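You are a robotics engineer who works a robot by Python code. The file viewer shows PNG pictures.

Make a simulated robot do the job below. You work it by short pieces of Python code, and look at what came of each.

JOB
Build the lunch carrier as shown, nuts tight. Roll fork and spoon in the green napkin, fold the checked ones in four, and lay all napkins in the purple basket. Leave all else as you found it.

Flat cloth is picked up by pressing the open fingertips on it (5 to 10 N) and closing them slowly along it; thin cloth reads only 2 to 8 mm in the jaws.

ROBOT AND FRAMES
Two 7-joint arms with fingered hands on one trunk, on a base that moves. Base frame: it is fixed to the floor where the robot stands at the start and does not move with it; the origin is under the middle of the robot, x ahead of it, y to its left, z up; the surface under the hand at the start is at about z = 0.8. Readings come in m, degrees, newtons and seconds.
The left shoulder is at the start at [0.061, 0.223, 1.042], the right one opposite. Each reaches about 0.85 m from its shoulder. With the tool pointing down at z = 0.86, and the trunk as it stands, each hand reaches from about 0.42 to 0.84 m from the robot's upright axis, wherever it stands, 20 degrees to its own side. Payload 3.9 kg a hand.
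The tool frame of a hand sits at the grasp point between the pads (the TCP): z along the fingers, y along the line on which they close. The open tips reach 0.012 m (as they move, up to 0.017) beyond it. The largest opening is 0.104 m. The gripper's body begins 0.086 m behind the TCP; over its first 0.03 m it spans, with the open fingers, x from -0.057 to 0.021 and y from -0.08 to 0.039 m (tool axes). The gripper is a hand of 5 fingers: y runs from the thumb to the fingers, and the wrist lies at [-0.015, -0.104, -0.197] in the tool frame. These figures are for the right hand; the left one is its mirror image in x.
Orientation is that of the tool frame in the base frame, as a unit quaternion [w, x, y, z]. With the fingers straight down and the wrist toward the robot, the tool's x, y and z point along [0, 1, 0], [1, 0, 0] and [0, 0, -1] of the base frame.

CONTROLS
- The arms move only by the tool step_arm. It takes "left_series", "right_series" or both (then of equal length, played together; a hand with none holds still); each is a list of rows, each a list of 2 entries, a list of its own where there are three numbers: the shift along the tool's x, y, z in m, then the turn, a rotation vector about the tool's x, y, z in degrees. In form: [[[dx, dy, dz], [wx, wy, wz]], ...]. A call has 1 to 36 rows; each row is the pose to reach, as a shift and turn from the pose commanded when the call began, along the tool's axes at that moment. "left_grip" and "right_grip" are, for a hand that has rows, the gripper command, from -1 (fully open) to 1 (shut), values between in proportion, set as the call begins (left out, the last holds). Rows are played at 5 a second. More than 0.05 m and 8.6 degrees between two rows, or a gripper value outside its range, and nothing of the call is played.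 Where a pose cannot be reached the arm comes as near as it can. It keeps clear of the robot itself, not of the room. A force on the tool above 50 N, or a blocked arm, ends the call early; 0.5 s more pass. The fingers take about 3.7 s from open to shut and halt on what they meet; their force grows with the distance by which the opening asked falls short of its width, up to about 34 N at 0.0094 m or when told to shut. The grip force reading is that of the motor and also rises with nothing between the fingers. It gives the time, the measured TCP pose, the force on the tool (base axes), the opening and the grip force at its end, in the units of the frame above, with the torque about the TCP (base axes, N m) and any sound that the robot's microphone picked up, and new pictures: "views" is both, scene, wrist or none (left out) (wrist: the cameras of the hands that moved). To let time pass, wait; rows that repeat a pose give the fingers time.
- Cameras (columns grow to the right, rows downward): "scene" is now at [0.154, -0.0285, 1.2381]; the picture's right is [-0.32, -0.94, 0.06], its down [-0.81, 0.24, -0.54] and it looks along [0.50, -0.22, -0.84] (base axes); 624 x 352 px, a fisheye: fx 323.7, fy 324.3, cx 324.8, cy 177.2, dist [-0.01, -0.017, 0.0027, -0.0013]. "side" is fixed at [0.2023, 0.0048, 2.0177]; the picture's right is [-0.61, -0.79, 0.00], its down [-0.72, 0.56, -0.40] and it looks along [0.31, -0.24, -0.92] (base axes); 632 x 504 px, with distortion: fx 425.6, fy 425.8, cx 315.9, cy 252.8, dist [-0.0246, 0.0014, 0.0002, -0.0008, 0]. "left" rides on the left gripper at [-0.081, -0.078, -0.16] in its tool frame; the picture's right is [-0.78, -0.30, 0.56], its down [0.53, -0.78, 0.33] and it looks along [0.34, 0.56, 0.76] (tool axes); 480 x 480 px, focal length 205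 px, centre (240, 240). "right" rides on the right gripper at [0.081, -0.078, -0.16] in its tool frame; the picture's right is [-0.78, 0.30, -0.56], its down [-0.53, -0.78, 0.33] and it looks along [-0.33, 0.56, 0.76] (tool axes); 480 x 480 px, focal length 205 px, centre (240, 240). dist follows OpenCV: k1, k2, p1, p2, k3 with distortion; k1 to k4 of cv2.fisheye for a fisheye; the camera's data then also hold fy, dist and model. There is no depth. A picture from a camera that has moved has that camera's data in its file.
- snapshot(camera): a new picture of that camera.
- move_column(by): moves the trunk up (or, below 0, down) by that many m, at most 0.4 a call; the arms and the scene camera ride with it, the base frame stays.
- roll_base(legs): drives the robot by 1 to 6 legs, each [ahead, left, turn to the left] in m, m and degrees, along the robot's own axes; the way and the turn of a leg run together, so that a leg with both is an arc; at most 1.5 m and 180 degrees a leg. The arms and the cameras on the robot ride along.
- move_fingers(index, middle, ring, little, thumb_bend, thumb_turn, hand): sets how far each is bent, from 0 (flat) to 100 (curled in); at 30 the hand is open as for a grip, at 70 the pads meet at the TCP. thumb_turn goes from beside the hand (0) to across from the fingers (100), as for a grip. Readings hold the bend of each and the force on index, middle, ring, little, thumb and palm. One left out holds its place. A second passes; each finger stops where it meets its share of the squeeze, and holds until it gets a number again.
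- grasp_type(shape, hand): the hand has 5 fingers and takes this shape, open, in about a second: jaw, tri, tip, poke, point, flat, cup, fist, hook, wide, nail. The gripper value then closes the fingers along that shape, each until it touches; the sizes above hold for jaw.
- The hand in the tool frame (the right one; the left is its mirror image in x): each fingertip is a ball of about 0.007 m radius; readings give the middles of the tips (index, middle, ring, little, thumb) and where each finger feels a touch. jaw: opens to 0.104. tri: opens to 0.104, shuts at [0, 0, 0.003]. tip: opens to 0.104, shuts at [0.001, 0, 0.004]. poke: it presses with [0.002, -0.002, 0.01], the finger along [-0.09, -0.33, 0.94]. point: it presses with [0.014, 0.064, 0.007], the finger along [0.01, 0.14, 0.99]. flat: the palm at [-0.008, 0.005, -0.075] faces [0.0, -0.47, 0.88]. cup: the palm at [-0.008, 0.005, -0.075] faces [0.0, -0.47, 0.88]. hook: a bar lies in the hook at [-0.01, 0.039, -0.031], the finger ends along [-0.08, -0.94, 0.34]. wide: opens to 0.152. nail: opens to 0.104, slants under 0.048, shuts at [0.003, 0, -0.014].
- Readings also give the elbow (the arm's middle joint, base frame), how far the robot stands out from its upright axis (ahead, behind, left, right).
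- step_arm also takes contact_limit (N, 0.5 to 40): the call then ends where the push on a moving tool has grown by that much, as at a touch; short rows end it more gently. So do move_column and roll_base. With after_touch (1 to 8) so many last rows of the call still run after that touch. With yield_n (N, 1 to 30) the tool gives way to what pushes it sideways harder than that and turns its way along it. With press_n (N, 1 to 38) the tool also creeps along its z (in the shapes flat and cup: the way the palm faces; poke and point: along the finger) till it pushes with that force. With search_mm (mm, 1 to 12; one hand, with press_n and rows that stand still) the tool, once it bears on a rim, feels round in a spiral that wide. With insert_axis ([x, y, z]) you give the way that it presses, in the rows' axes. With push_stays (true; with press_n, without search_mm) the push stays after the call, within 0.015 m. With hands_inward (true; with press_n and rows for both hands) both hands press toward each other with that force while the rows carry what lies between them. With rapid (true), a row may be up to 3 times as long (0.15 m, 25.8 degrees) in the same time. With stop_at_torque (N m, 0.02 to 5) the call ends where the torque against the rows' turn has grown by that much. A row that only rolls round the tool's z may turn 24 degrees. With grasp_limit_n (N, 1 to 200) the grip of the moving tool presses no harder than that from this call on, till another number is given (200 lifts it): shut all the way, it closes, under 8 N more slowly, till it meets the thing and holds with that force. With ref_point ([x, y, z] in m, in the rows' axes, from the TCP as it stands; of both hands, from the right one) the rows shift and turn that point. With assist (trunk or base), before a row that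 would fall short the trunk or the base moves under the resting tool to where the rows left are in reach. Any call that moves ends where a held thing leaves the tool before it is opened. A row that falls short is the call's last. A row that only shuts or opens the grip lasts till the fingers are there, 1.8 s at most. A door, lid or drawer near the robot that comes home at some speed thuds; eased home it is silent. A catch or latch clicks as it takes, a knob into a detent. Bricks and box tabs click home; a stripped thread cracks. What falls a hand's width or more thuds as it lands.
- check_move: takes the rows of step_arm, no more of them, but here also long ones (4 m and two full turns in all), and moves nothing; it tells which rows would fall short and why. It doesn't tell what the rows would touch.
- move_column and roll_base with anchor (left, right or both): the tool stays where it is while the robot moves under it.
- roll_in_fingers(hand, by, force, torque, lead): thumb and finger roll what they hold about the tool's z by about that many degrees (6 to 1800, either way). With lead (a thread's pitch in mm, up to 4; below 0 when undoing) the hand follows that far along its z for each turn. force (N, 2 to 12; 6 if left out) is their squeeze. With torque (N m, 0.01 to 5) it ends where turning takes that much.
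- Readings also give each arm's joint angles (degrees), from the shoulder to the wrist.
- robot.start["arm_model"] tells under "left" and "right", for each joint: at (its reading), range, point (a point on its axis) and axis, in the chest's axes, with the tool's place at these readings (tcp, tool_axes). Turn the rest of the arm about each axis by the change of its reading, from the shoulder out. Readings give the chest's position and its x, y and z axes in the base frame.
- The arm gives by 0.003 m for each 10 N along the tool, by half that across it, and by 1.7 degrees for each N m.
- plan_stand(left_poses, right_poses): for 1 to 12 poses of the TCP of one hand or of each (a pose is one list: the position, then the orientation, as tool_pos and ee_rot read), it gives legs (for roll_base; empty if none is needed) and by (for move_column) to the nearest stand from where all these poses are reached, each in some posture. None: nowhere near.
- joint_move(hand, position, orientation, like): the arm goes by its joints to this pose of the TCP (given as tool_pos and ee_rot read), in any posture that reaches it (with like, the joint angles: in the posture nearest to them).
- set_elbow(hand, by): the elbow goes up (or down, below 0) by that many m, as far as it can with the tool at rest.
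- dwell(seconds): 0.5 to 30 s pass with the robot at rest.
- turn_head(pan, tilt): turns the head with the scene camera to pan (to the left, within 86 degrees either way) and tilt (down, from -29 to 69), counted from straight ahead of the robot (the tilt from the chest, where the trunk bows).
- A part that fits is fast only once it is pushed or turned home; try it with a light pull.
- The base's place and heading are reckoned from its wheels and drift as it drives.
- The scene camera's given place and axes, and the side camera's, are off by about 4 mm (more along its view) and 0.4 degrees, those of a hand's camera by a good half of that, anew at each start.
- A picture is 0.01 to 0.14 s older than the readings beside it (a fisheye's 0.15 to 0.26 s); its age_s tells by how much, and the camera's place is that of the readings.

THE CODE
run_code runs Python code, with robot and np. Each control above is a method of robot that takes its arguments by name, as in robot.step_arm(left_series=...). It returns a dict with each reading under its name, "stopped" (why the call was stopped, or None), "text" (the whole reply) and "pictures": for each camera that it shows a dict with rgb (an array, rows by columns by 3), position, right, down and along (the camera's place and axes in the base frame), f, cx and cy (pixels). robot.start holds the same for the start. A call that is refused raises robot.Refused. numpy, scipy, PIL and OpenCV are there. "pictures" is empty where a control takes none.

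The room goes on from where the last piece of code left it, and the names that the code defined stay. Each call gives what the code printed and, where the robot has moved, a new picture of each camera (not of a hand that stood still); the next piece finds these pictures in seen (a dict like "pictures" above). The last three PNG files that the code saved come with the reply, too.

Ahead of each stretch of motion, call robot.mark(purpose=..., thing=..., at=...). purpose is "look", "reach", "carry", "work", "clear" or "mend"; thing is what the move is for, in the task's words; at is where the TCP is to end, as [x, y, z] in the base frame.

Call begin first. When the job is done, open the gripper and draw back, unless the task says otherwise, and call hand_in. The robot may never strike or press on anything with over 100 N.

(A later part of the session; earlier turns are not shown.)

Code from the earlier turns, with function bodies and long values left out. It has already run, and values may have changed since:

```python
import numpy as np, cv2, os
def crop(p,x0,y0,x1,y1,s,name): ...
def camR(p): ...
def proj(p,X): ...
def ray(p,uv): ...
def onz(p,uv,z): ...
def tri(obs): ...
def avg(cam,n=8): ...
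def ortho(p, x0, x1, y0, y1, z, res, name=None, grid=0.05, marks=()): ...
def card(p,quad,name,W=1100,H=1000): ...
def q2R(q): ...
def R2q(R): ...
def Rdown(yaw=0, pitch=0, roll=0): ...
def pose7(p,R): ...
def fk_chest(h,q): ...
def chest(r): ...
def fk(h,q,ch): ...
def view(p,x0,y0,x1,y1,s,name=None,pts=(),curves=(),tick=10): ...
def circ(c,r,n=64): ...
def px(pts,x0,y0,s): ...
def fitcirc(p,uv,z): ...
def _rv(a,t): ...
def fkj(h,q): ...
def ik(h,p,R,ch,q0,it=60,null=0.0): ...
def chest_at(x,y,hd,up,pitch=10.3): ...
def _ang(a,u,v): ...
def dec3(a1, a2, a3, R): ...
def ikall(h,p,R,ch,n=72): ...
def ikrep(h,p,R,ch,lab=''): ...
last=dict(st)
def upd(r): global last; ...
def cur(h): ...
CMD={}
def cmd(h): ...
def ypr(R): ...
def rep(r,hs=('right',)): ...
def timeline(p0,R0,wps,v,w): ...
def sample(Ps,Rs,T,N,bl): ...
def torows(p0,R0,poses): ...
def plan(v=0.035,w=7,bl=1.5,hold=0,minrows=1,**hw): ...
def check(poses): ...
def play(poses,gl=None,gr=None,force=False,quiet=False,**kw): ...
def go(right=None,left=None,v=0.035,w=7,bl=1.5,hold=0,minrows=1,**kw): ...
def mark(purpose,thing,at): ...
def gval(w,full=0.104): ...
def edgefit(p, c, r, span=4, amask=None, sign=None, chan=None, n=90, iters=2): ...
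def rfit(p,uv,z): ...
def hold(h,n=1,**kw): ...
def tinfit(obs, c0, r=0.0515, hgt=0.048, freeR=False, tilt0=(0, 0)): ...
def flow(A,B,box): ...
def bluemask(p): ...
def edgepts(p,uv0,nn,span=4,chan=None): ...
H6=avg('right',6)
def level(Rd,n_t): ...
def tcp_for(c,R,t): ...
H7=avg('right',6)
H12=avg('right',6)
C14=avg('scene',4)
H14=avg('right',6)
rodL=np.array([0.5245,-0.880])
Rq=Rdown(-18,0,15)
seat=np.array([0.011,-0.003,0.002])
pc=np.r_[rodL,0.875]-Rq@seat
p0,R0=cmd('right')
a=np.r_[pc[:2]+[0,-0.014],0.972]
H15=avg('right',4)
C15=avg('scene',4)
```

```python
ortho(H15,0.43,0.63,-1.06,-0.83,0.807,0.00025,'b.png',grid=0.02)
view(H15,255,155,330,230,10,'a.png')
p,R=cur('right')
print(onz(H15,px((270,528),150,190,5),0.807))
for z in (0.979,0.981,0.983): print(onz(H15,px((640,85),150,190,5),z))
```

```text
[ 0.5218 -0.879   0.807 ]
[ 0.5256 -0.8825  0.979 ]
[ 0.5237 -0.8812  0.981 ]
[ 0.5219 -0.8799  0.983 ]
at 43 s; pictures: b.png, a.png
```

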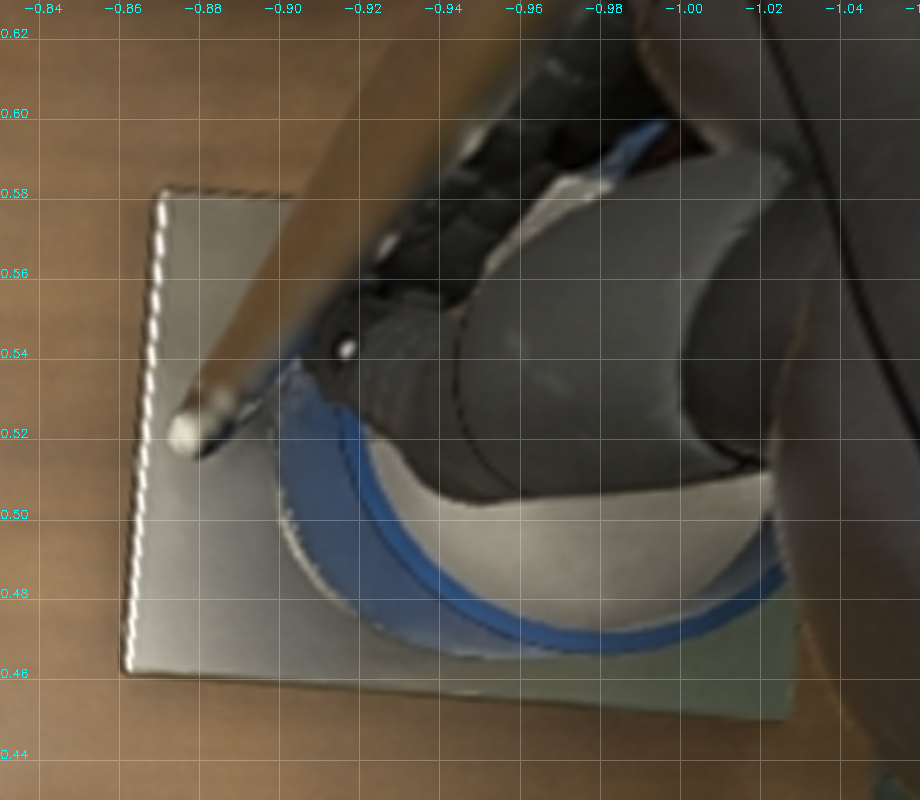

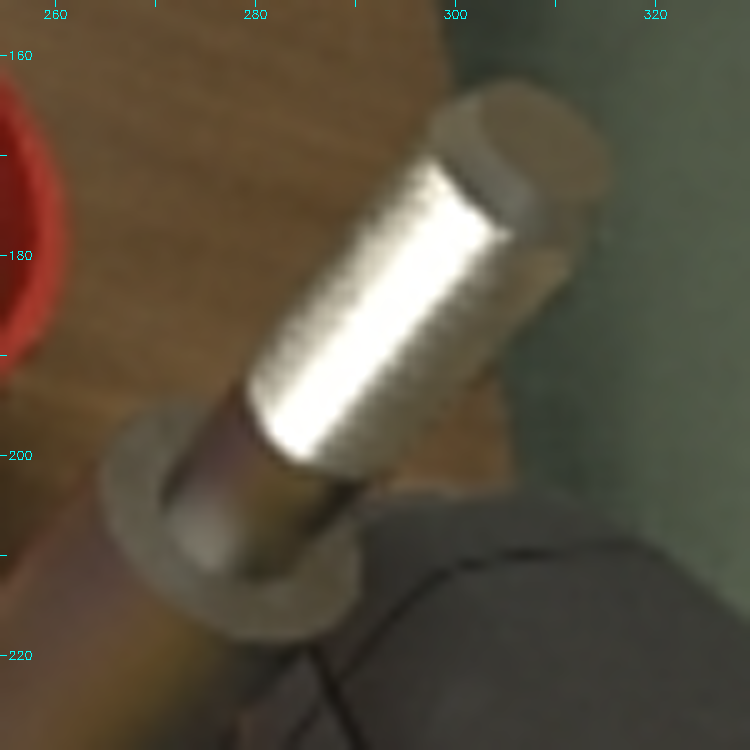

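```python
p0,R0=cmd('right'); pt=cur('right')[0]
mark('carry','lunch carrier frame',[0.5195,-0.843,0.875])
r=go(right=[(p0+[-0.0043,0.001,0],R0,0.004),(p0+[-0.0043,0.022,0],R0,0.005)],bl=0.5,contact_limit=18)
print(last['right_fingertips'])
C16=avg('scene',4); H16=avg('right',4); view(C16,400,90,530,230,7,'b.png'); view(H16,150,190,320,385,5,'a.png')
```

```text
t 44.8 stopped: None
   * right_touch : [None, None, None, None, [0.0078, -0.0041, -0.019]]
   * right joints allow a turn about the tool's z of : [160.0, 0.0]
  right [0.5191, -0.877, 0.8753] ypr [-18.1   0.3  14.7] F [-0.3, -5.8, -0.4] M [0.15, -0.15, 0.05] w 0.0 gf 30.7
     ff [0.0, 0.1, 0.0, 0.1, 2.1, 0.0] q [21.8, 86.3, -43.0, 100.7, 64.4, -31.1, 49.2] elb [0.121, -0.951, 1.176]
[[0.007, 0.0077, 0.0043], [-0.0111, -0.0054, 0.0011], [-0.0275, -0.0005, -0.0008], [-0.0434, 0.0015, -0.0117], [-0.0012, 0.0061, -0.0015]]
at 45 s; pictures: scene, right, side, b.png, a.png
```

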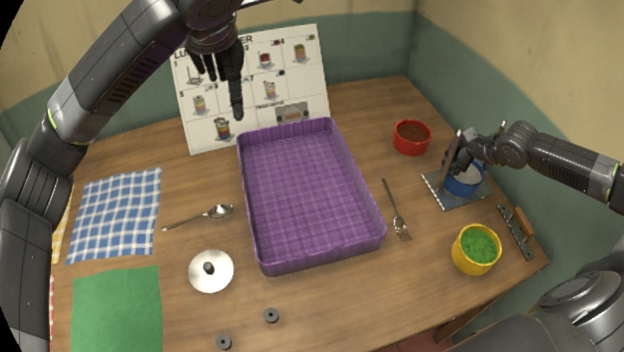

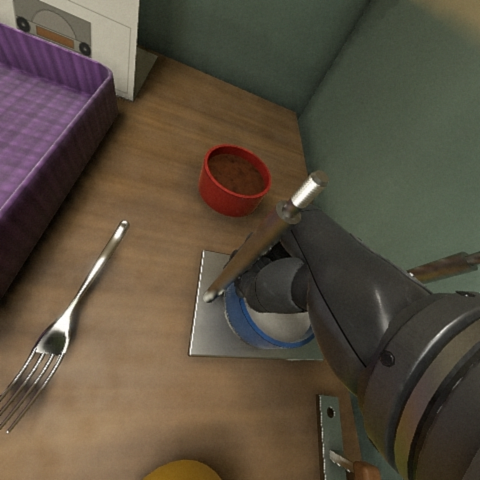

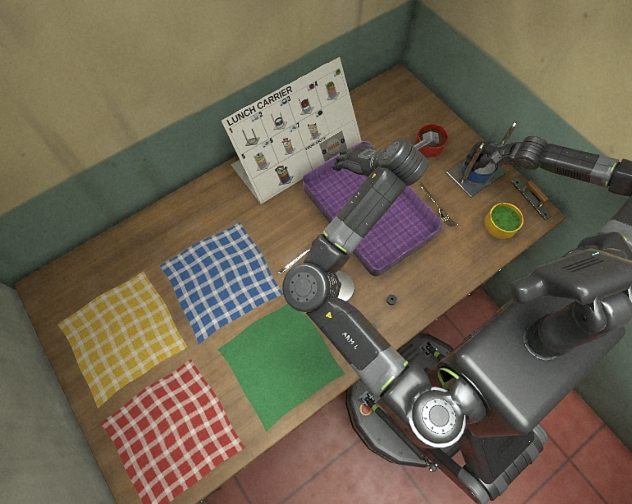

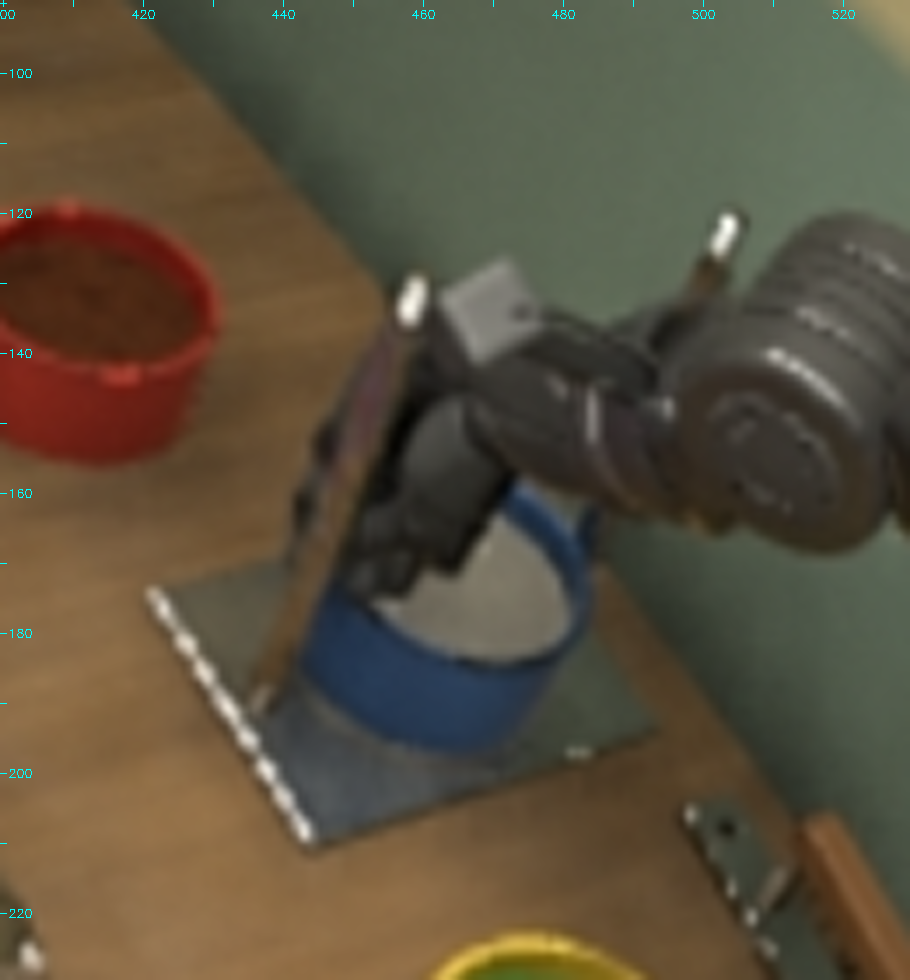

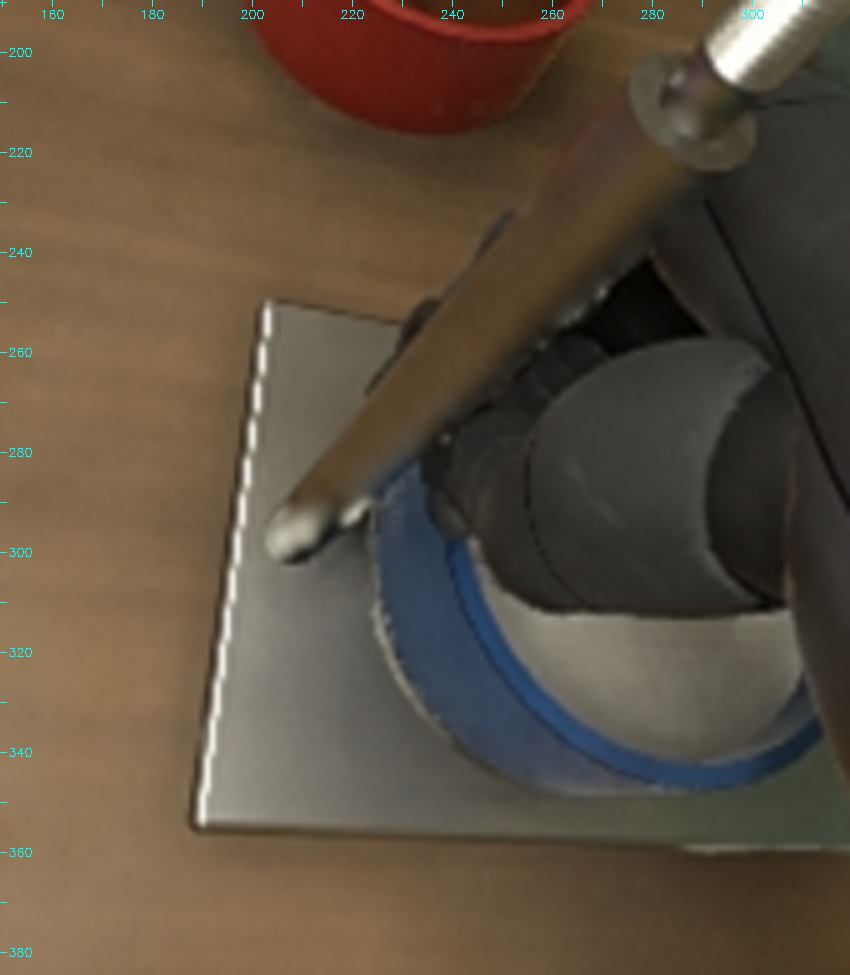

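```python
p0,R0=cmd('right'); print('rod',onz(H16,px((295,535),150,190,5),0.807))
r=go(right=[(p0+[0.003,0.034,0],R0,0.005)],bl=0.5,contact_limit=12)
H17=avg('right',4)
ortho(H17,0.43,0.63,-1.03,-0.78,0.807,0.00025,'b.png',grid=0.02)
```

```text
rod [ 0.5162 -0.8667  0.807 ]
t 47.0 stopped: None
   * right_touch : [None, None, None, None, [0.0072, -0.0043, -0.0226]]
   * right joints allow a turn about the tool's z of : [150.0, -10.0]
  right [0.5226, -0.8445, 0.8744] ypr [-18.1   0.2  14.9] F [-0.6, -8.5, -0.2] M [0.25, -0.17, 0.06] w 0.0 gf 29.9
     ff [0.0, 0.1, 0.0, 0.1, 7.0, 0.1] q [22.3, 83.7, -42.1, 104.9, 56.6, -35.5, 56.9] elb [0.126, -0.949, 1.163]
at 47 s; pictures: scene, right, side, b.png
```

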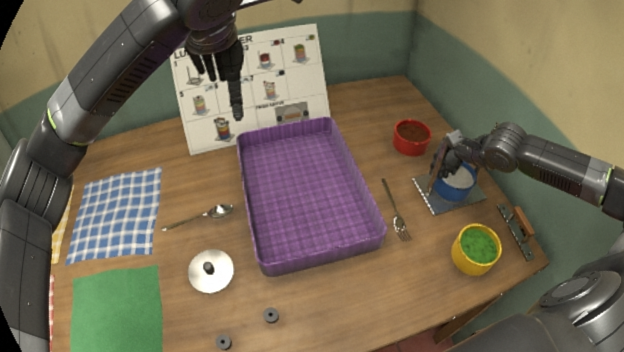

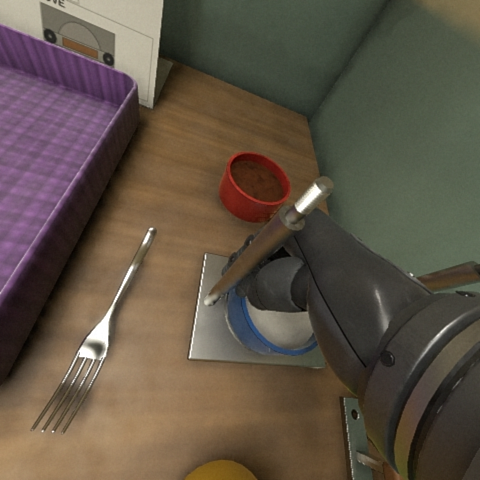

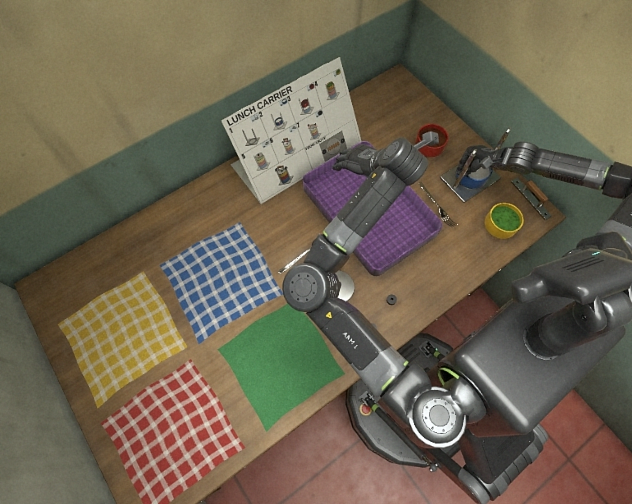

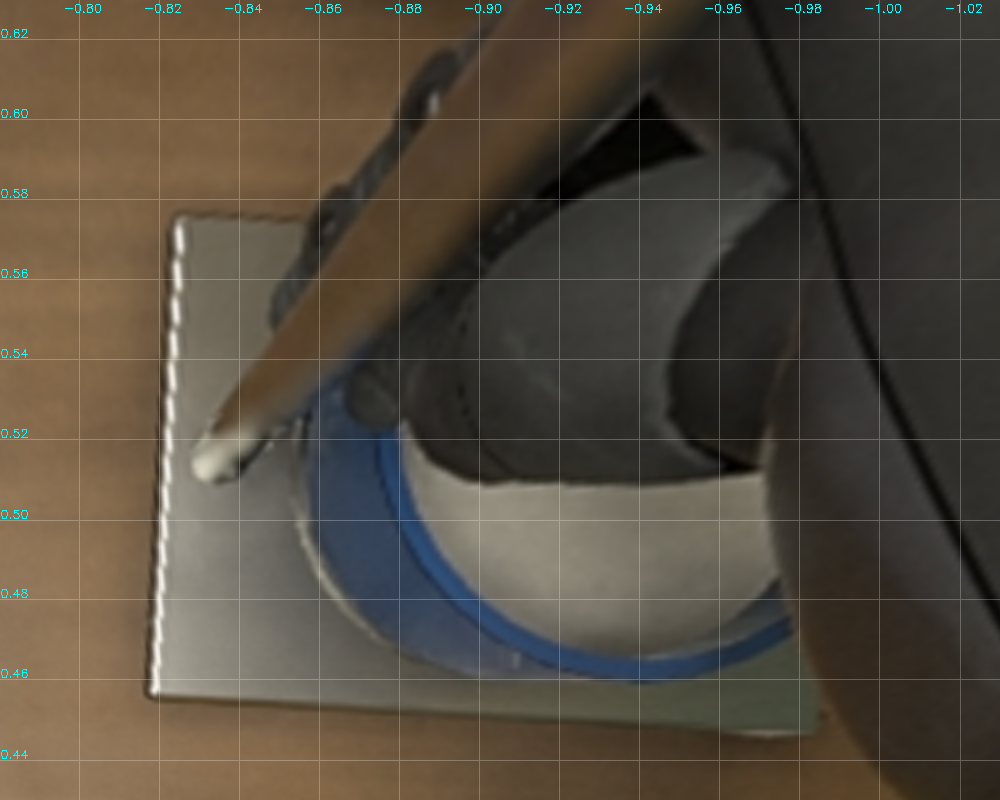

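```python
for nm,Hh in (('12',H12),('15',H15),('17',H17),('7',H7),('6',H6)):
    uv=edgefit(Hh,[.695,-.884,.853],.052,chan=[-1,1,0],amask=lambda a:(a<80)|(a>270),span=3)
    print(nm,[rfit(Hh,uv,z) for z in(.853,.856)])
red=np.array([0.693,-0.884]); Rb=Rdown(-55)
pb=np.r_[red,0.842]+0.013*Rb[:,0]
ch=chest(last); s=[x for x in ikall('right',pb,Rb,ch) if x[1][5]<0]
for x in s[::6]: print(np.round(x[1]),np.round(x[2],3))
view(H17,205,140,305,230,8,'a.png',curves=[circ(np.r_[red,.853],.052),circ(np.r_[red,.805],.0515)])
```

```text
12 [array([ 0.6922, -0.888 ,  0.0517,  0.0002]), array([ 0.6898, -0.8868,  0.0511,  0.0002])]
15 [array([ 0.6912, -0.8879,  0.0527,  0.0002]), array([ 0.6877, -0.8871,  0.0519,  0.0002])]
17 [array([ 0.692 , -0.8874,  0.0518,  0.0002]), array([ 0.6884, -0.8859,  0.051 ,  0.0002])]
7 [array([ 0.6892, -0.8872,  0.0538,  0.0003]), array([ 0.6854, -0.8862,  0.0529,  0.0003])]
6 [array([ 0.6931, -0.8881,  0.0519,  0.0002]), array([ 0.6905, -0.8874,  0.0515,  0.0002])]
[ 74.  41. -89.  51.  48. -62.  80.] [ 0.343 -0.829  1.126]
[ 59.  37. -52.  51.  26. -70.  68.] [ 0.33  -0.814  1.069]
[ 50.  27. -20.  51.   3. -73.  55.] [ 0.33  -0.772  1.025]
[ 49.  15.   8.  51. -20. -71.  41.] [ 0.342 -0.716  1.006]
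[ 53.   4.  35.  51. -42. -65.  29.] [ 0.363 -0.66   1.017]
[ 63.  -4.  62.  51. -64. -54.  19.] [ 0.388 -0.62   1.055]
[ 75.  -7.  91.  51. -88. -41.  15.] [ 0.409 -0.606  1.109]
[  86.   -4.  119.   51. -120.  -28.   21.] [ 0.421 -0.622  1.166]
[  94.   33. -143.   51.   83.  -44.   90.] [ 0.376 -0.798  1.202]
[  82.   40. -108.   51.   59.  -57.   84.] [ 0.352 -0.826  1.154]
at 47 s; pictures: a.png
```

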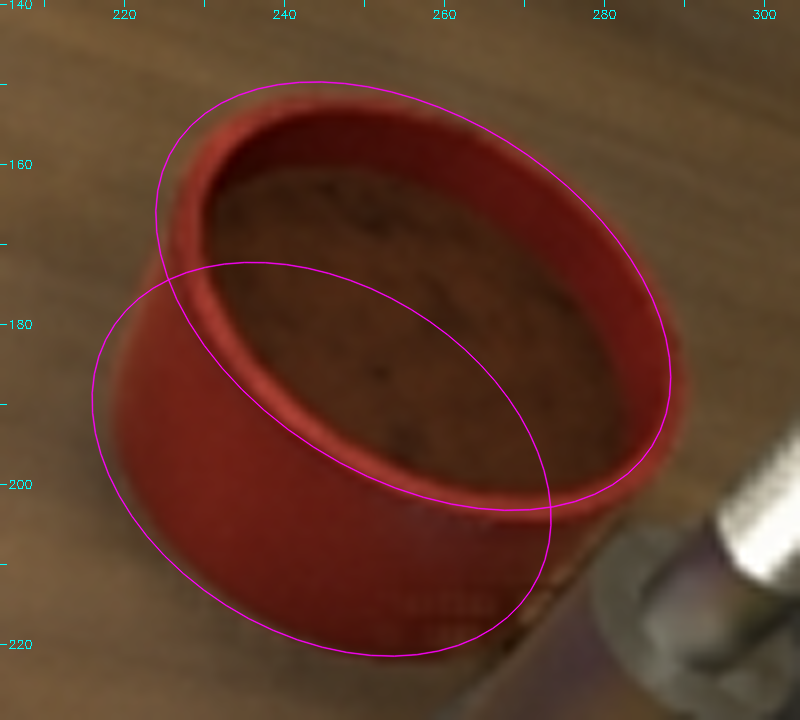

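```python
red=np.array([0.692,-0.888]); Rb=Rdown(-55)
pb=np.r_[red,0.842]+0.013*Rb[:,0]
mark('reach','red tin',pb)
p0,R0=cmd('right')
r=go(right=[(p0+[0,-0.015,0.008],R0,0.012),([0.525,-0.887,0.925],Rdown(-10)),([0.62,-0.890,0.945],Rdown(-15)),(pb+[0,0,0.065],Rb)],v=0.025,w=6,gr=gval(0.132,0.152))
H18=avg('right',4); C18=avg('scene',6); S18=avg('side',4)
uv=edgefit(H18,[.692,-.888,.853],.052,chan=[-1,1,0],amask=lambda a:(a<10)|(a>200),span=4); print(rfit(H18,uv,.853))
view(C18,380,70,560,240,6,'a.png')
```

```text
t 50.8 stopped: None
   * right joints allow a turn about the tool's z of : [40.0, -90.0]
  right [0.7022, -0.8804, 0.9066] ypr [-54.8   0.1   0.1] F [-0.5, -0.1, -0.1] M [0.0, -0.08, 0.03] w 0.1318 gf 0.1
     ff [0.0, 0.0, 0.1, 0.0, 0.0, 0.1] q [59.9, 39.5, -44.2, 58.7, 23.9, -79.2, 63.5] elb [0.326, -0.823, 1.081]
[ 0.6938 -0.8884  0.0517  0.0002]
at 51 s; pictures: scene, right, side, a.png
```

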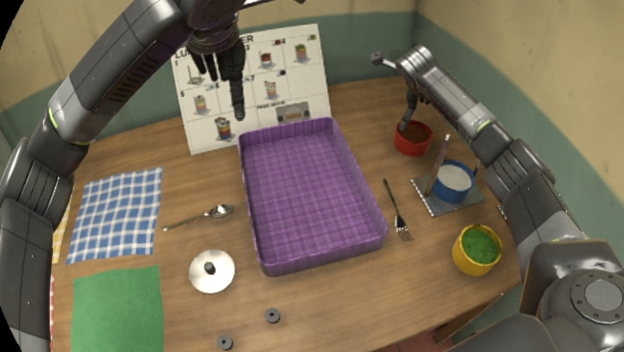

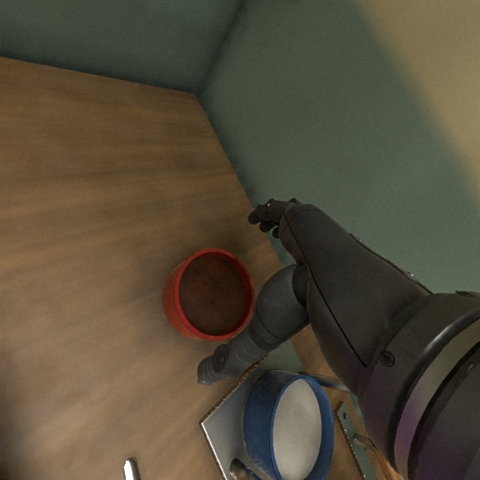

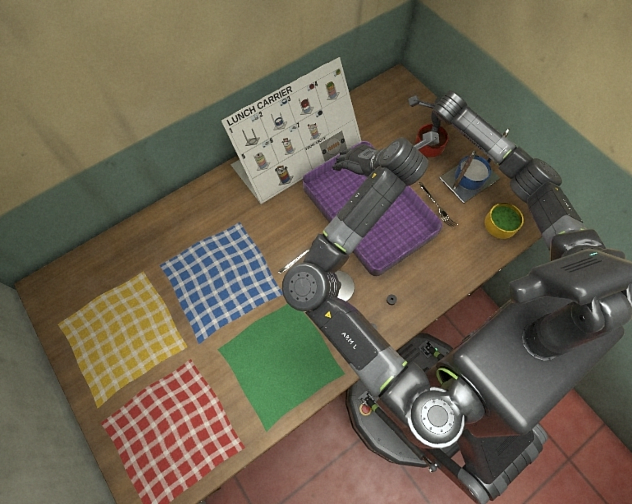

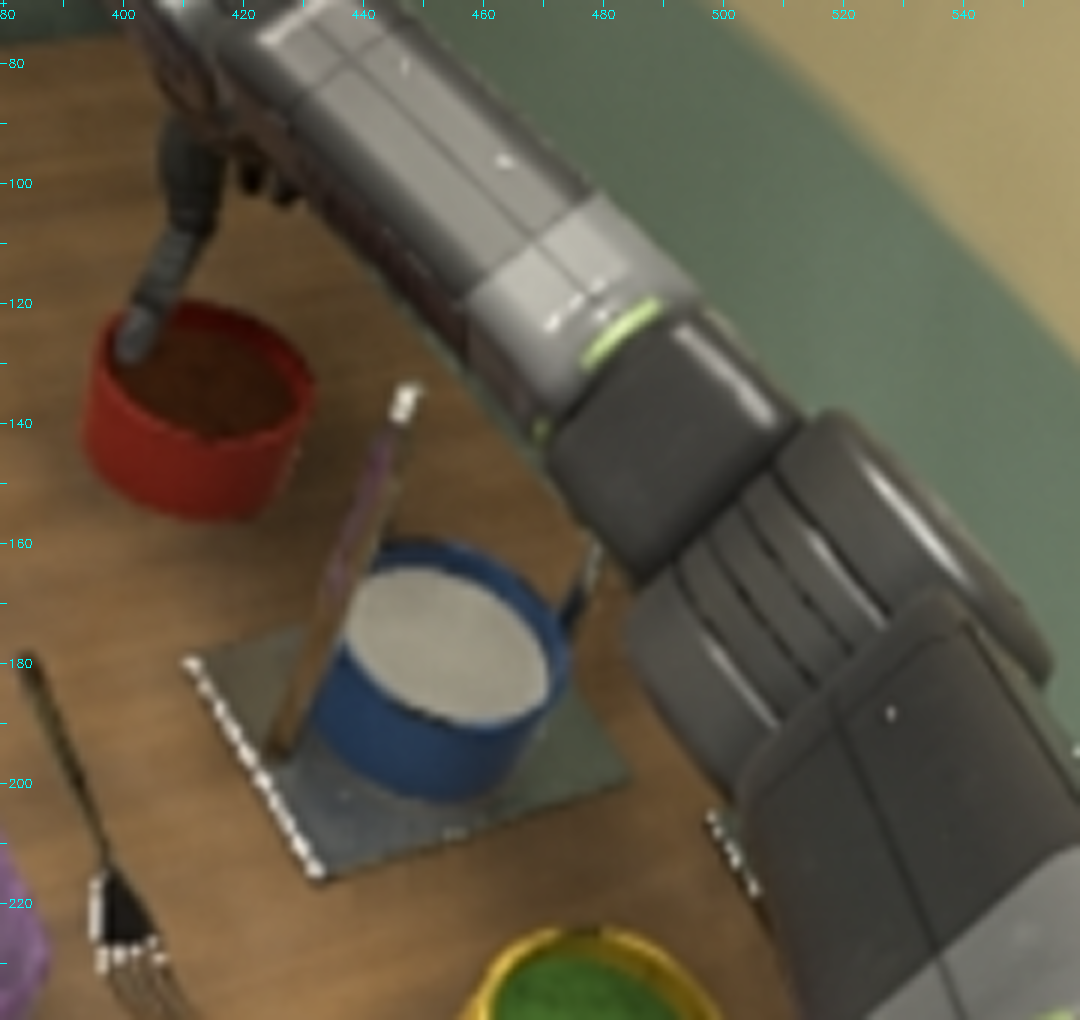

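```python
mark('reach','red tin',pb)
r=upd(robot.set_elbow(hand='right',by=0.13)); rep(r)
def segdist(X,a,b):
    t=np.clip((X-a)@(b-a)/((b-a)@(b-a)),0,1); return np.linalg.norm(X-a-t*(b-a))
def armpts(h): return fk(h,last[h+'_joint angles'],chest(last))[2]
A=armpts('right'); print('forearm axis to rod tip',segdist(np.array([.515,-.835,1.0075]),A[4],A[5]))
```

```text
t 53.0 stopped: None
  right [0.7031, -0.8804, 0.9064] ypr [-54.8   0.3   0.1] F [-0.5, 0.0, -0.5] M [-0.03, -0.09, 0.02] w 0.1318 gf 0.2
     ff [0.1, 0.1, 0.0, 0.0, 0.0, 0.0] q [94.9, 43.3, -119.6, 58.5, 66.9, -58.6, 84.7] elb [0.345, -0.838, 1.21]
forearm axis to rod tip 0.13418683467676412
at 53 s; pictures: scene, side
```

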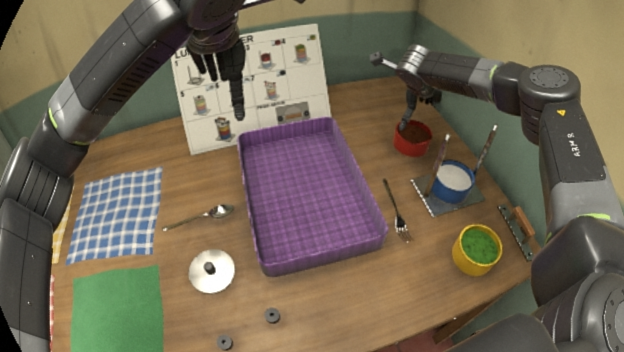

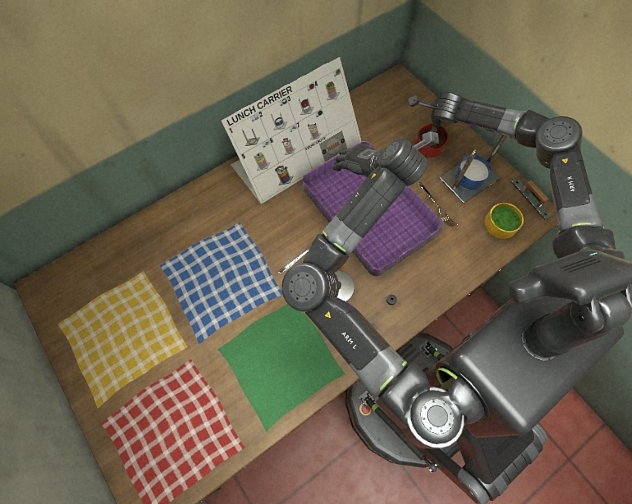

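```python
CMD.pop('right',None)
red=np.array([0.6932,-0.8882]); pb=np.r_[red,0.8425]+0.013*Rb[:,0]
mark('reach','red tin',pb)
r=go(right=[(pb,Rb)],v=0.025,gr=gval(0.124,0.152))
A=armpts('right'); dd=segdist(np.array([.515,-.835,1.0075]),A[4],A[5]); print('forearm axis to rod tip',dd)
r=hold('right',1,gr=1,grasp_limit_n=18)
mark('carry','red tin',pb+[0,0,0.05])
r=go(right=[(pb+[0,0,0.012],Rb,0.006),(pb+[0,0,0.05],Rb,0.02)],bl=1)
print(last['right_fingertips'])
H19=avg('right',4); view(H19,165,195,320,375,5,'a.png')
```

```text
t 54.4 stopped: None
   * right joints allow a turn about the tool's z of : [30.0, -40.0]
  right [0.7031, -0.8813, 0.8421] ypr [-54.8  -0.2  -0.2] F [-0.3, -0.2, 0.0] M [0.01, -0.04, 0.01] w 0.1244 gf 0.0
     ff [0.0, 0.0, 0.0, 0.0, 0.1, 0.0] q [87.2, 39.4, -120.5, 51.1, 67.3, -52.4, 86.0] elb [0.357, -0.82, 1.175]
forearm axis to rod tip 0.08640786432160207
t 56.2 stopped: None
   * left_mean force : [-0.19, 0.07, 0.09]
   * right_mean force : [0.02, -0.3, 1.31]
   * right_touch : [[0.0056, 0.0498, -0.0075], [-0.0123, 0.0518, 0.004], [-0.0276, 0.0501, -0.001], None, [0.0014, -0.047, -0.0075]]
   * right joints allow a turn about the tool's z of : [30.0, -40.0]
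  right [0.704, -0.8813, 0.8449] ypr [-54.8  -0.1   0. ] F [1.0, -0.7, 4.8] M [-0.07, -0.13, -0.03] w 0.0983 gf 18.3
     ff [12.8, 5.8, 2.8, 0.1, 18.1, 0.0] q [87.3, 39.5, -120.4, 51.1, 67.3, -52.4, 86.1] elb [0.357, -0.82, 1.176]
t 57.8 stopped: stopped in row 5 (right hand): the held thing left the tool; the commanded pose is now the measured one
   * right joints allow a turn about the tool's z of : [40.0, -80.0]
   * stopped in row 5 (right hand) : the held thing left the tool; the commanded pose is now the measured one
  right [0.7029, -0.8806, 0.8923] ypr [-54.8  -0.2  -0.2] F [-0.4, 0.3, -0.4] M [-0.06, -0.07, -0.01] w 0.0776 gf 0.1
     ff [0.0, 0.0, 0.1, 0.0, 0.0, 0.1] q [92.8, 42.6, -118.8, 56.7, 66.9, -57.9, 84.2] elb [0.348, -0.834, 1.201]
[[0.0058, 0.0483, 0.0051], [-0.0105, 0.0384, 0.0039], [-0.0267, 0.0453, 0.0004], [-0.0429, 0.0444, -0.0132], [-0.0005, -0.0461, 0.0029]]
at 58 s; pictures: scene, right, side, a.png
```

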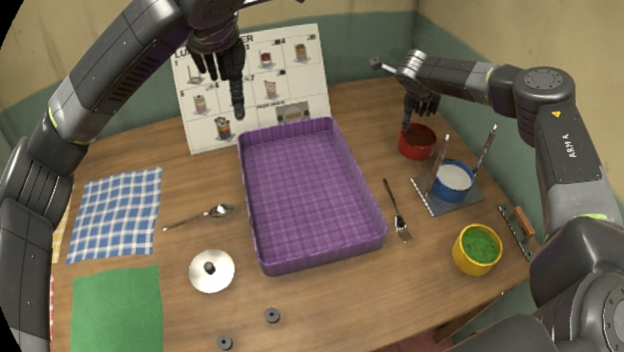

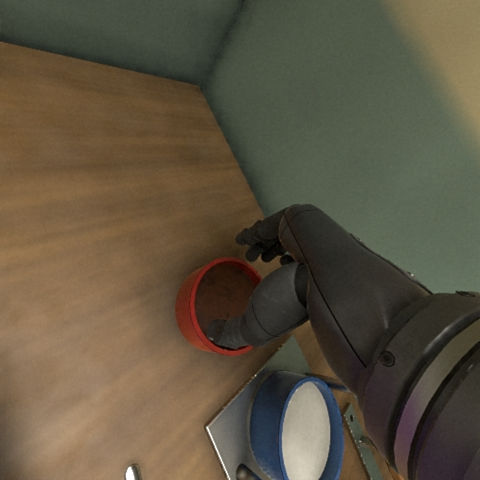

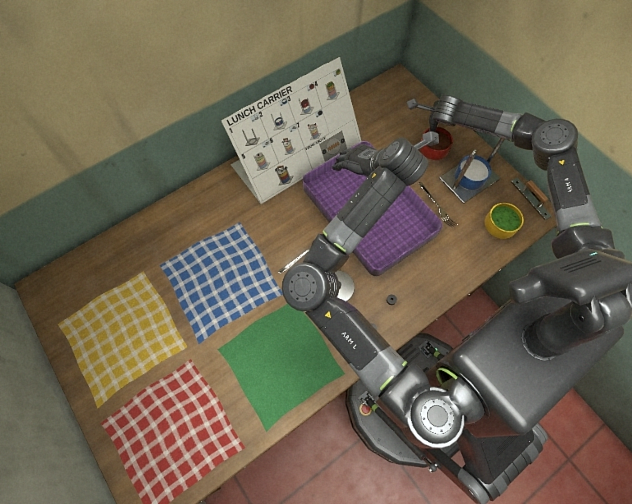

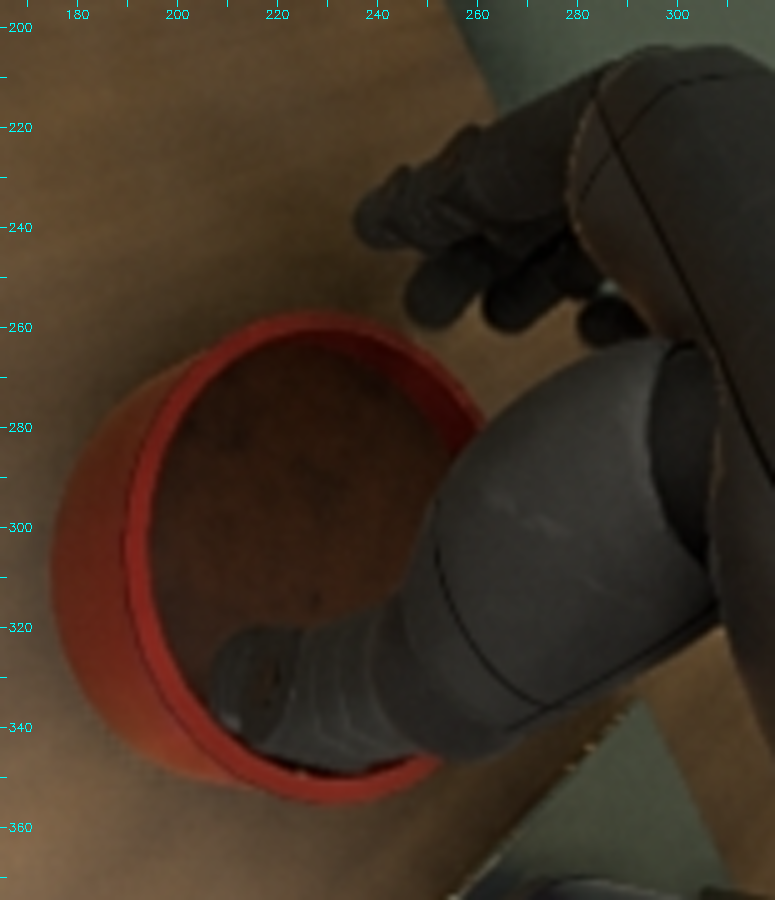

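```python
rim=px([(310,311),(240,330),(185,375),(142,450),(124,540),(135,640),(180,725),(255,785),(335,804),(400,790),(400,332),(455,378),(485,420)],165,195,5)
print(fitcirc(H19,rim,.853))
red=fitcirc(H19,rim,.853)[:2]
pb=np.r_[red,0.833]+0.008*Rb[:,0]
mark('mend','red tin',pb)
r=go(right=[(pb+[0,0,0.05],Rb)],gr=gval(0.13,0.152),minrows=7,quiet=True)
print(last['right_grip_width'],last['right_fingertips'])
r=go(right=[(pb,Rb)],v=0.02)
A=armpts('right'); dd=segdist(np.array([.515,-.835,1.0075]),A[4],A[5]); print('forearm axis to rod tip',dd)
r=hold('right',1,gr=1,grasp_limit_n=18,quiet=True)
r=upd(robot.dwell(seconds=0.6)); rep(r); print(last['right_fingertips'],last['right_bend'])
r=go(right=[(pb+[0,0,0.008],Rb,0.0015)],bl=0.5); print(last['right_fingertips'],last['right_bend'])
```

```text
[ 0.6757 -0.8913  0.0518  0.0002]
0.1295 [[0.0064, 0.072, -0.0056], [-0.0104, 0.0725, -0.0036], [-0.0267, 0.0727, -0.0079], [-0.0428, 0.0678, -0.0271], [-0.0003, -0.0717, -0.0065]]
t 61.0 stopped: None
   * right joints allow a turn about the tool's z of : [40.0, -40.0]
  right [0.6825, -0.8869, 0.8329] ypr [-54.8  -0.3  -0.1] F [-0.4, -0.2, -0.2] M [0.01, -0.07, 0.03] w 0.1295 gf 0.0
     ff [0.0, 0.1, 0.1, 0.0, 0.0, 0.1] q [86.4, 43.8, -118.5, 57.6, 62.1, -53.3, 89.6] elb [0.342, -0.84, 1.173]
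forearm axis to rod tip 0.06947489199983489
t 63.5 stopped: None
   * left_mean force : [-0.06, 0.02, -0.04]
   * right_mean force : [-1.32, 0.99, 2.33]
   * right_touch : [[0.0066, 0.05, -0.0193], [-0.0111, 0.0539, 0.0045], [-0.0262, 0.0508, 0.0007], None, [-0.0016, -0.0483, -0.0188]]
  right [0.6821, -0.8862, 0.834] ypr [-54.8   0.1  -0.1] F [-1.2, 1.2, 2.5] M [-0.15, -0.14, -0.01] w 0.0987 gf 18.0
     ff [9.5, 6.9, 3.6, 0.1, 21.0, 0.0] q [86.5, 43.8, -118.6, 57.9, 61.6, -53.4, 90.3] elb [0.342, -0.84, 1.173]
[[0.0054, 0.0579, 0.0019], [-0.0107, 0.0578, 0.0043], [-0.0279, 0.0568, 0.0009], [-0.0418, 0.0526, -0.0163], [0.0023, -0.0575, 0.0022]] [33.0, 31.0, 33.0, 35.0, 37.0, 97.0]
t 65.2 stopped: None
   * right_touch : [[0.0065, 0.0493, -0.0193], [-0.0114, 0.0541, 0.0041], [-0.0262, 0.0509, 0.0016], None, [-0.002, -0.0481, -0.0185]]
   * right joints allow a turn about the tool's z of : [40.0, -40.0]
  right [0.6819, -0.8866, 0.8402] ypr [-54.8  -0.3  -0.1] F [-0.5, -0.1, -4.0] M [0.01, -0.1, 0.01] w 0.0994 gf 18.2
     ff [8.0, 7.1, 3.8, 0.0, 18.5, 0.1] q [88.3, 44.2, -120.3, 59.1, 63.0, -53.5, 90.1] elb [0.341, -0.842, 1.18]
[[0.0063, 0.058, 0.0024], [-0.0107, 0.0578, 0.0043], [-0.0267, 0.0557, 0.0005], [-0.0421, 0.0533, -0.0171], [-0.0006, -0.056, 0.0021]] [33.0, 31.0, 33.0, 35.0, 37.0, 98.0]
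at 65 s; pictures: scene, right, side
```

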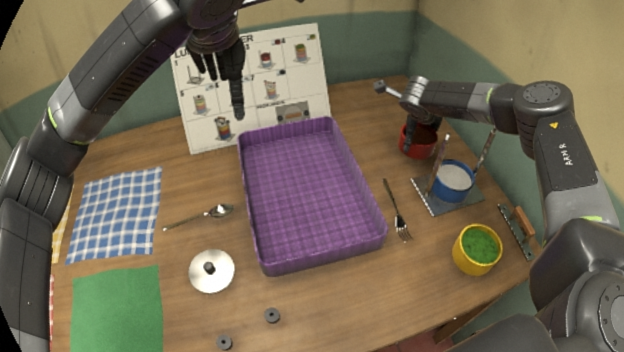

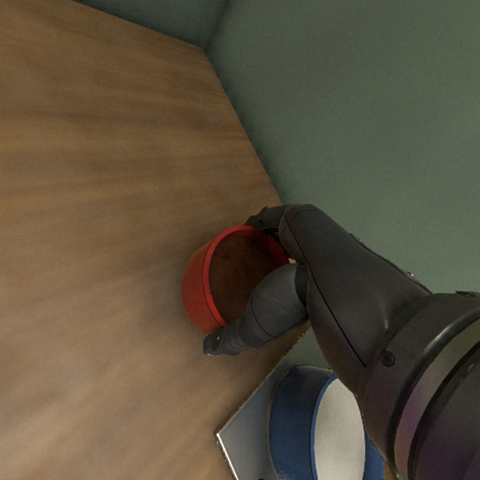

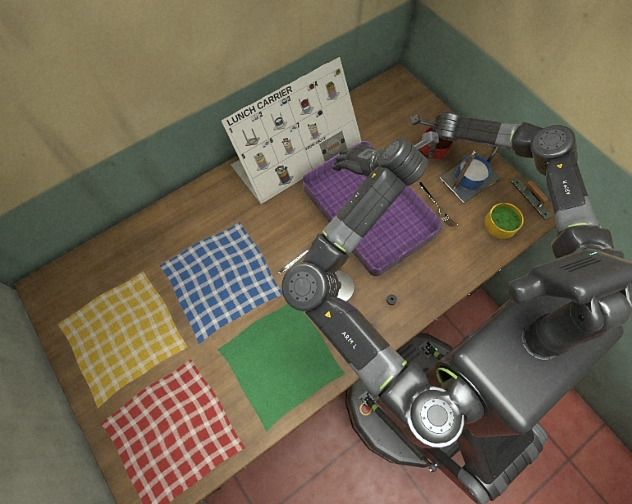

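```python
H20=avg('right',6)
p,R=cur('right')
view(H20,165,205,320,375,5,'a.png',curves=[circ(np.r_[red,.859],.0518),circ(np.r_[red,.811],.0515)])
view(H17,205,280,325,375,7,'b.png',curves=[circ([.511,-.904,.863],.0518)])
view(H18,190,350,360,480,6,'c.png',curves=[circ([.511,-.904,.863],.0518)])
```

```text
at 65 s; pictures: a.png, b.png, c.png
```

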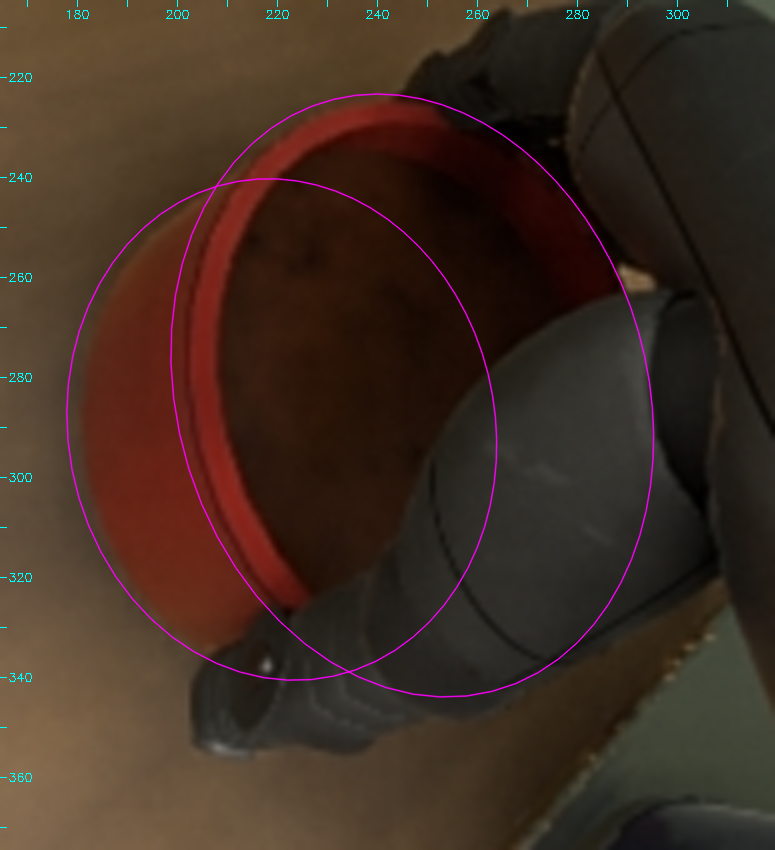

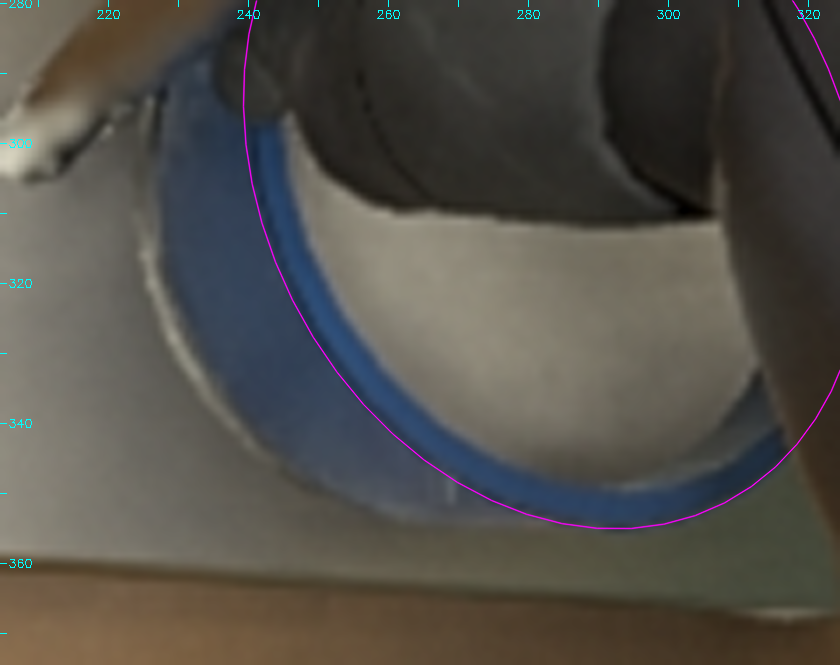

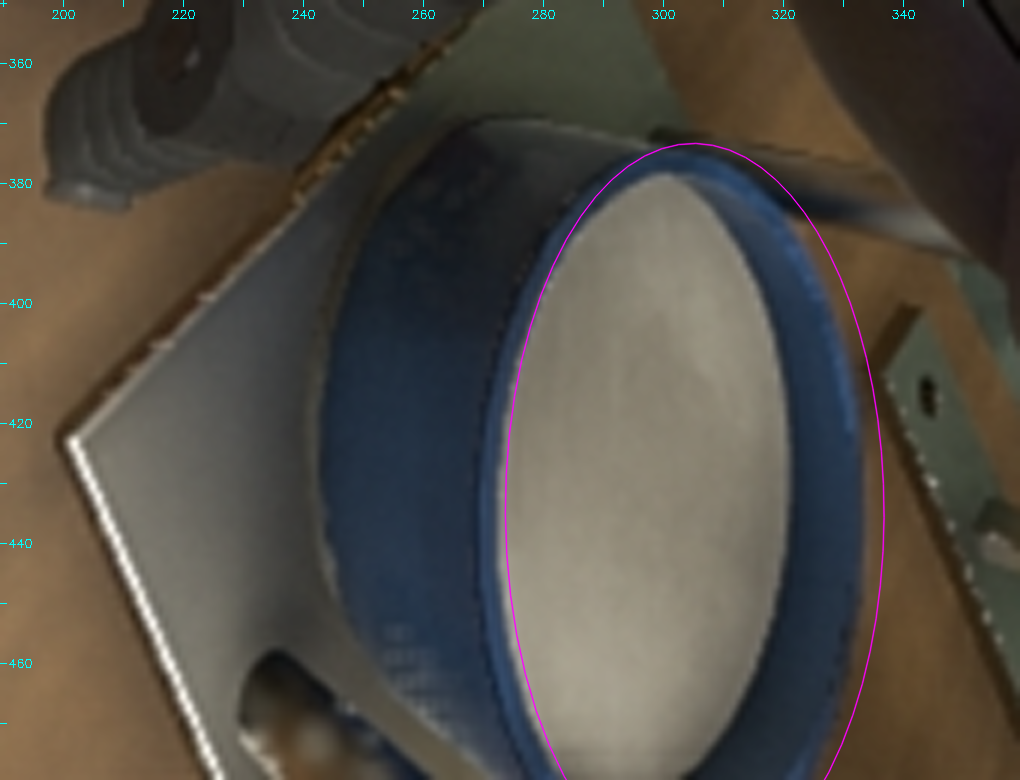

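```python
b17=px([(247,130),(256,220),(290,305),(350,390),(440,470),(560,522),(620,528),(700,510),(770,465)],205,280,7)
b18=px([(660,152),(600,178),(545,240),(503,340),(479,460),(478,600),(500,710),(720,158),(780,205),(830,300),(860,420),(864,540),(848,660),(815,750)],190,350,6)
b18b=px([(500,119),(440,140),(375,215),(335,325),(319,450),(330,560)],190,350,6)
x,n,e,cv=tinfit([(H17,b17,0),(H18,b18,0),(H18,b18b,1)],[.511,-.904,.86],freeR=True); print('blue',x,n,e)
x,n,e,cv=tinfit([(H17,b17,0),(H18,b18,0),(H18,b18b,1)],[.511,-.904,.86],r=.0515); print('blue',x,n,e)
bluec=x[:3].copy()
r20=px([(380,99),(320,113),(260,155),(215,215),(192,290),(186,370),(196,450),(225,530),(272,602),(430,103),(610,255)],165,205,5)
r20b=px([(165,225),(115,285),(88,360),(82,430),(95,510),(130,585),(185,638)],165,205,5)
p,R=cur('right')
x,n,e,cv=tinfit([(H20,r20,0),(H20,r20b,1)],[.675,-.892,.859]); print('red',x,n,e)
tin_t=R.T@(x[:3]-p); tin_n=R.T@n; print(tin_t,tin_n)
```

```text
blue [ 0.5097 -0.9048  0.857  -0.0194  0.0483  0.0504  0.0534] [0.0483 0.0194 0.9986] 1.1109960089841087
blue [ 0.511  -0.9039  0.8582  0.0095  0.0298] [ 0.0298 -0.0095  0.9995] 1.1812181678678142
red [ 0.674  -0.8928  0.8593 -0.0115  0.0065] [0.0065 0.0115 0.9999] 0.32397691649806076
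[-0.0101  0.0004 -0.0191] [ 0.0094 -0.0106 -0.9999]
at 65 s; pictures: none, as the robot has not moved
```

```python
cc=np.array([0.511,-0.9042]); Rp=level(Rdown(-8),tin_n*0.6+np.array([0,0,-.4]))
p0,R0=cmd('right')
w0=p0+[0,0,0.012]; w1=np.r_[p0[:2],0.91]; w2=tcp_for([0.65,-0.908,0.955],Rdown(-18),tin_t); w3=tcp_for([0.60,-0.909,0.95],Rp,tin_t); w4=tcp_for(np.r_[cc,0.945],Rp,tin_t); w5=tcp_for(np.r_[cc,0.928],Rp,tin_t)
mark('carry','red tin',w5-[0,0,0.02])
r=go(right=[(w0,R0,0.008),(w1,R0,0.02),(w2,Rdown(-18)),(w3,Rp),(w4,Rp),(w5,Rp,0.012)],v=0.022,w=5.5)
H21=avg('right',6); C21=avg('scene',6)
p,R=cur('right'); print(p+R@tin_t)
view(H21,140,190,320,385,5,'a.png',curves=[circ(np.r_[cc,.859],.0515),circ(p+R@tin_t,.0515),circ(p+R@tin_t-[0,0,.048],.0515)])
view(C21,400,110,520,230,8,'b.png')
```

```text
t 66.8 stopped: stopped in row 6 (right hand): the held thing left the tool; the commanded pose is now the measured one
   * right joints allow a turn about the tool's z of : [50.0, -90.0]
   * stopped in row 6 (right hand) : the held thing left the tool; the commanded pose is now the measured one
  right [0.6799, -0.8876, 0.909] ypr [-52.7  -0.1  -0.1] F [-0.3, -0.2, -0.1] M [0.02, -0.06, 0.02] w 0.0679 gf 0.1
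     ff [0.0, 0.0, 0.0, 0.1, 0.0, 0.0] q [96.9, 48.8, -119.8, 66.4, 64.3, -58.9, 85.0] elb [0.324, -0.86, 1.216]
[ 0.6722 -0.8941  0.9281]
at 67 s; pictures: scene, right, side, a.png, b.png
```

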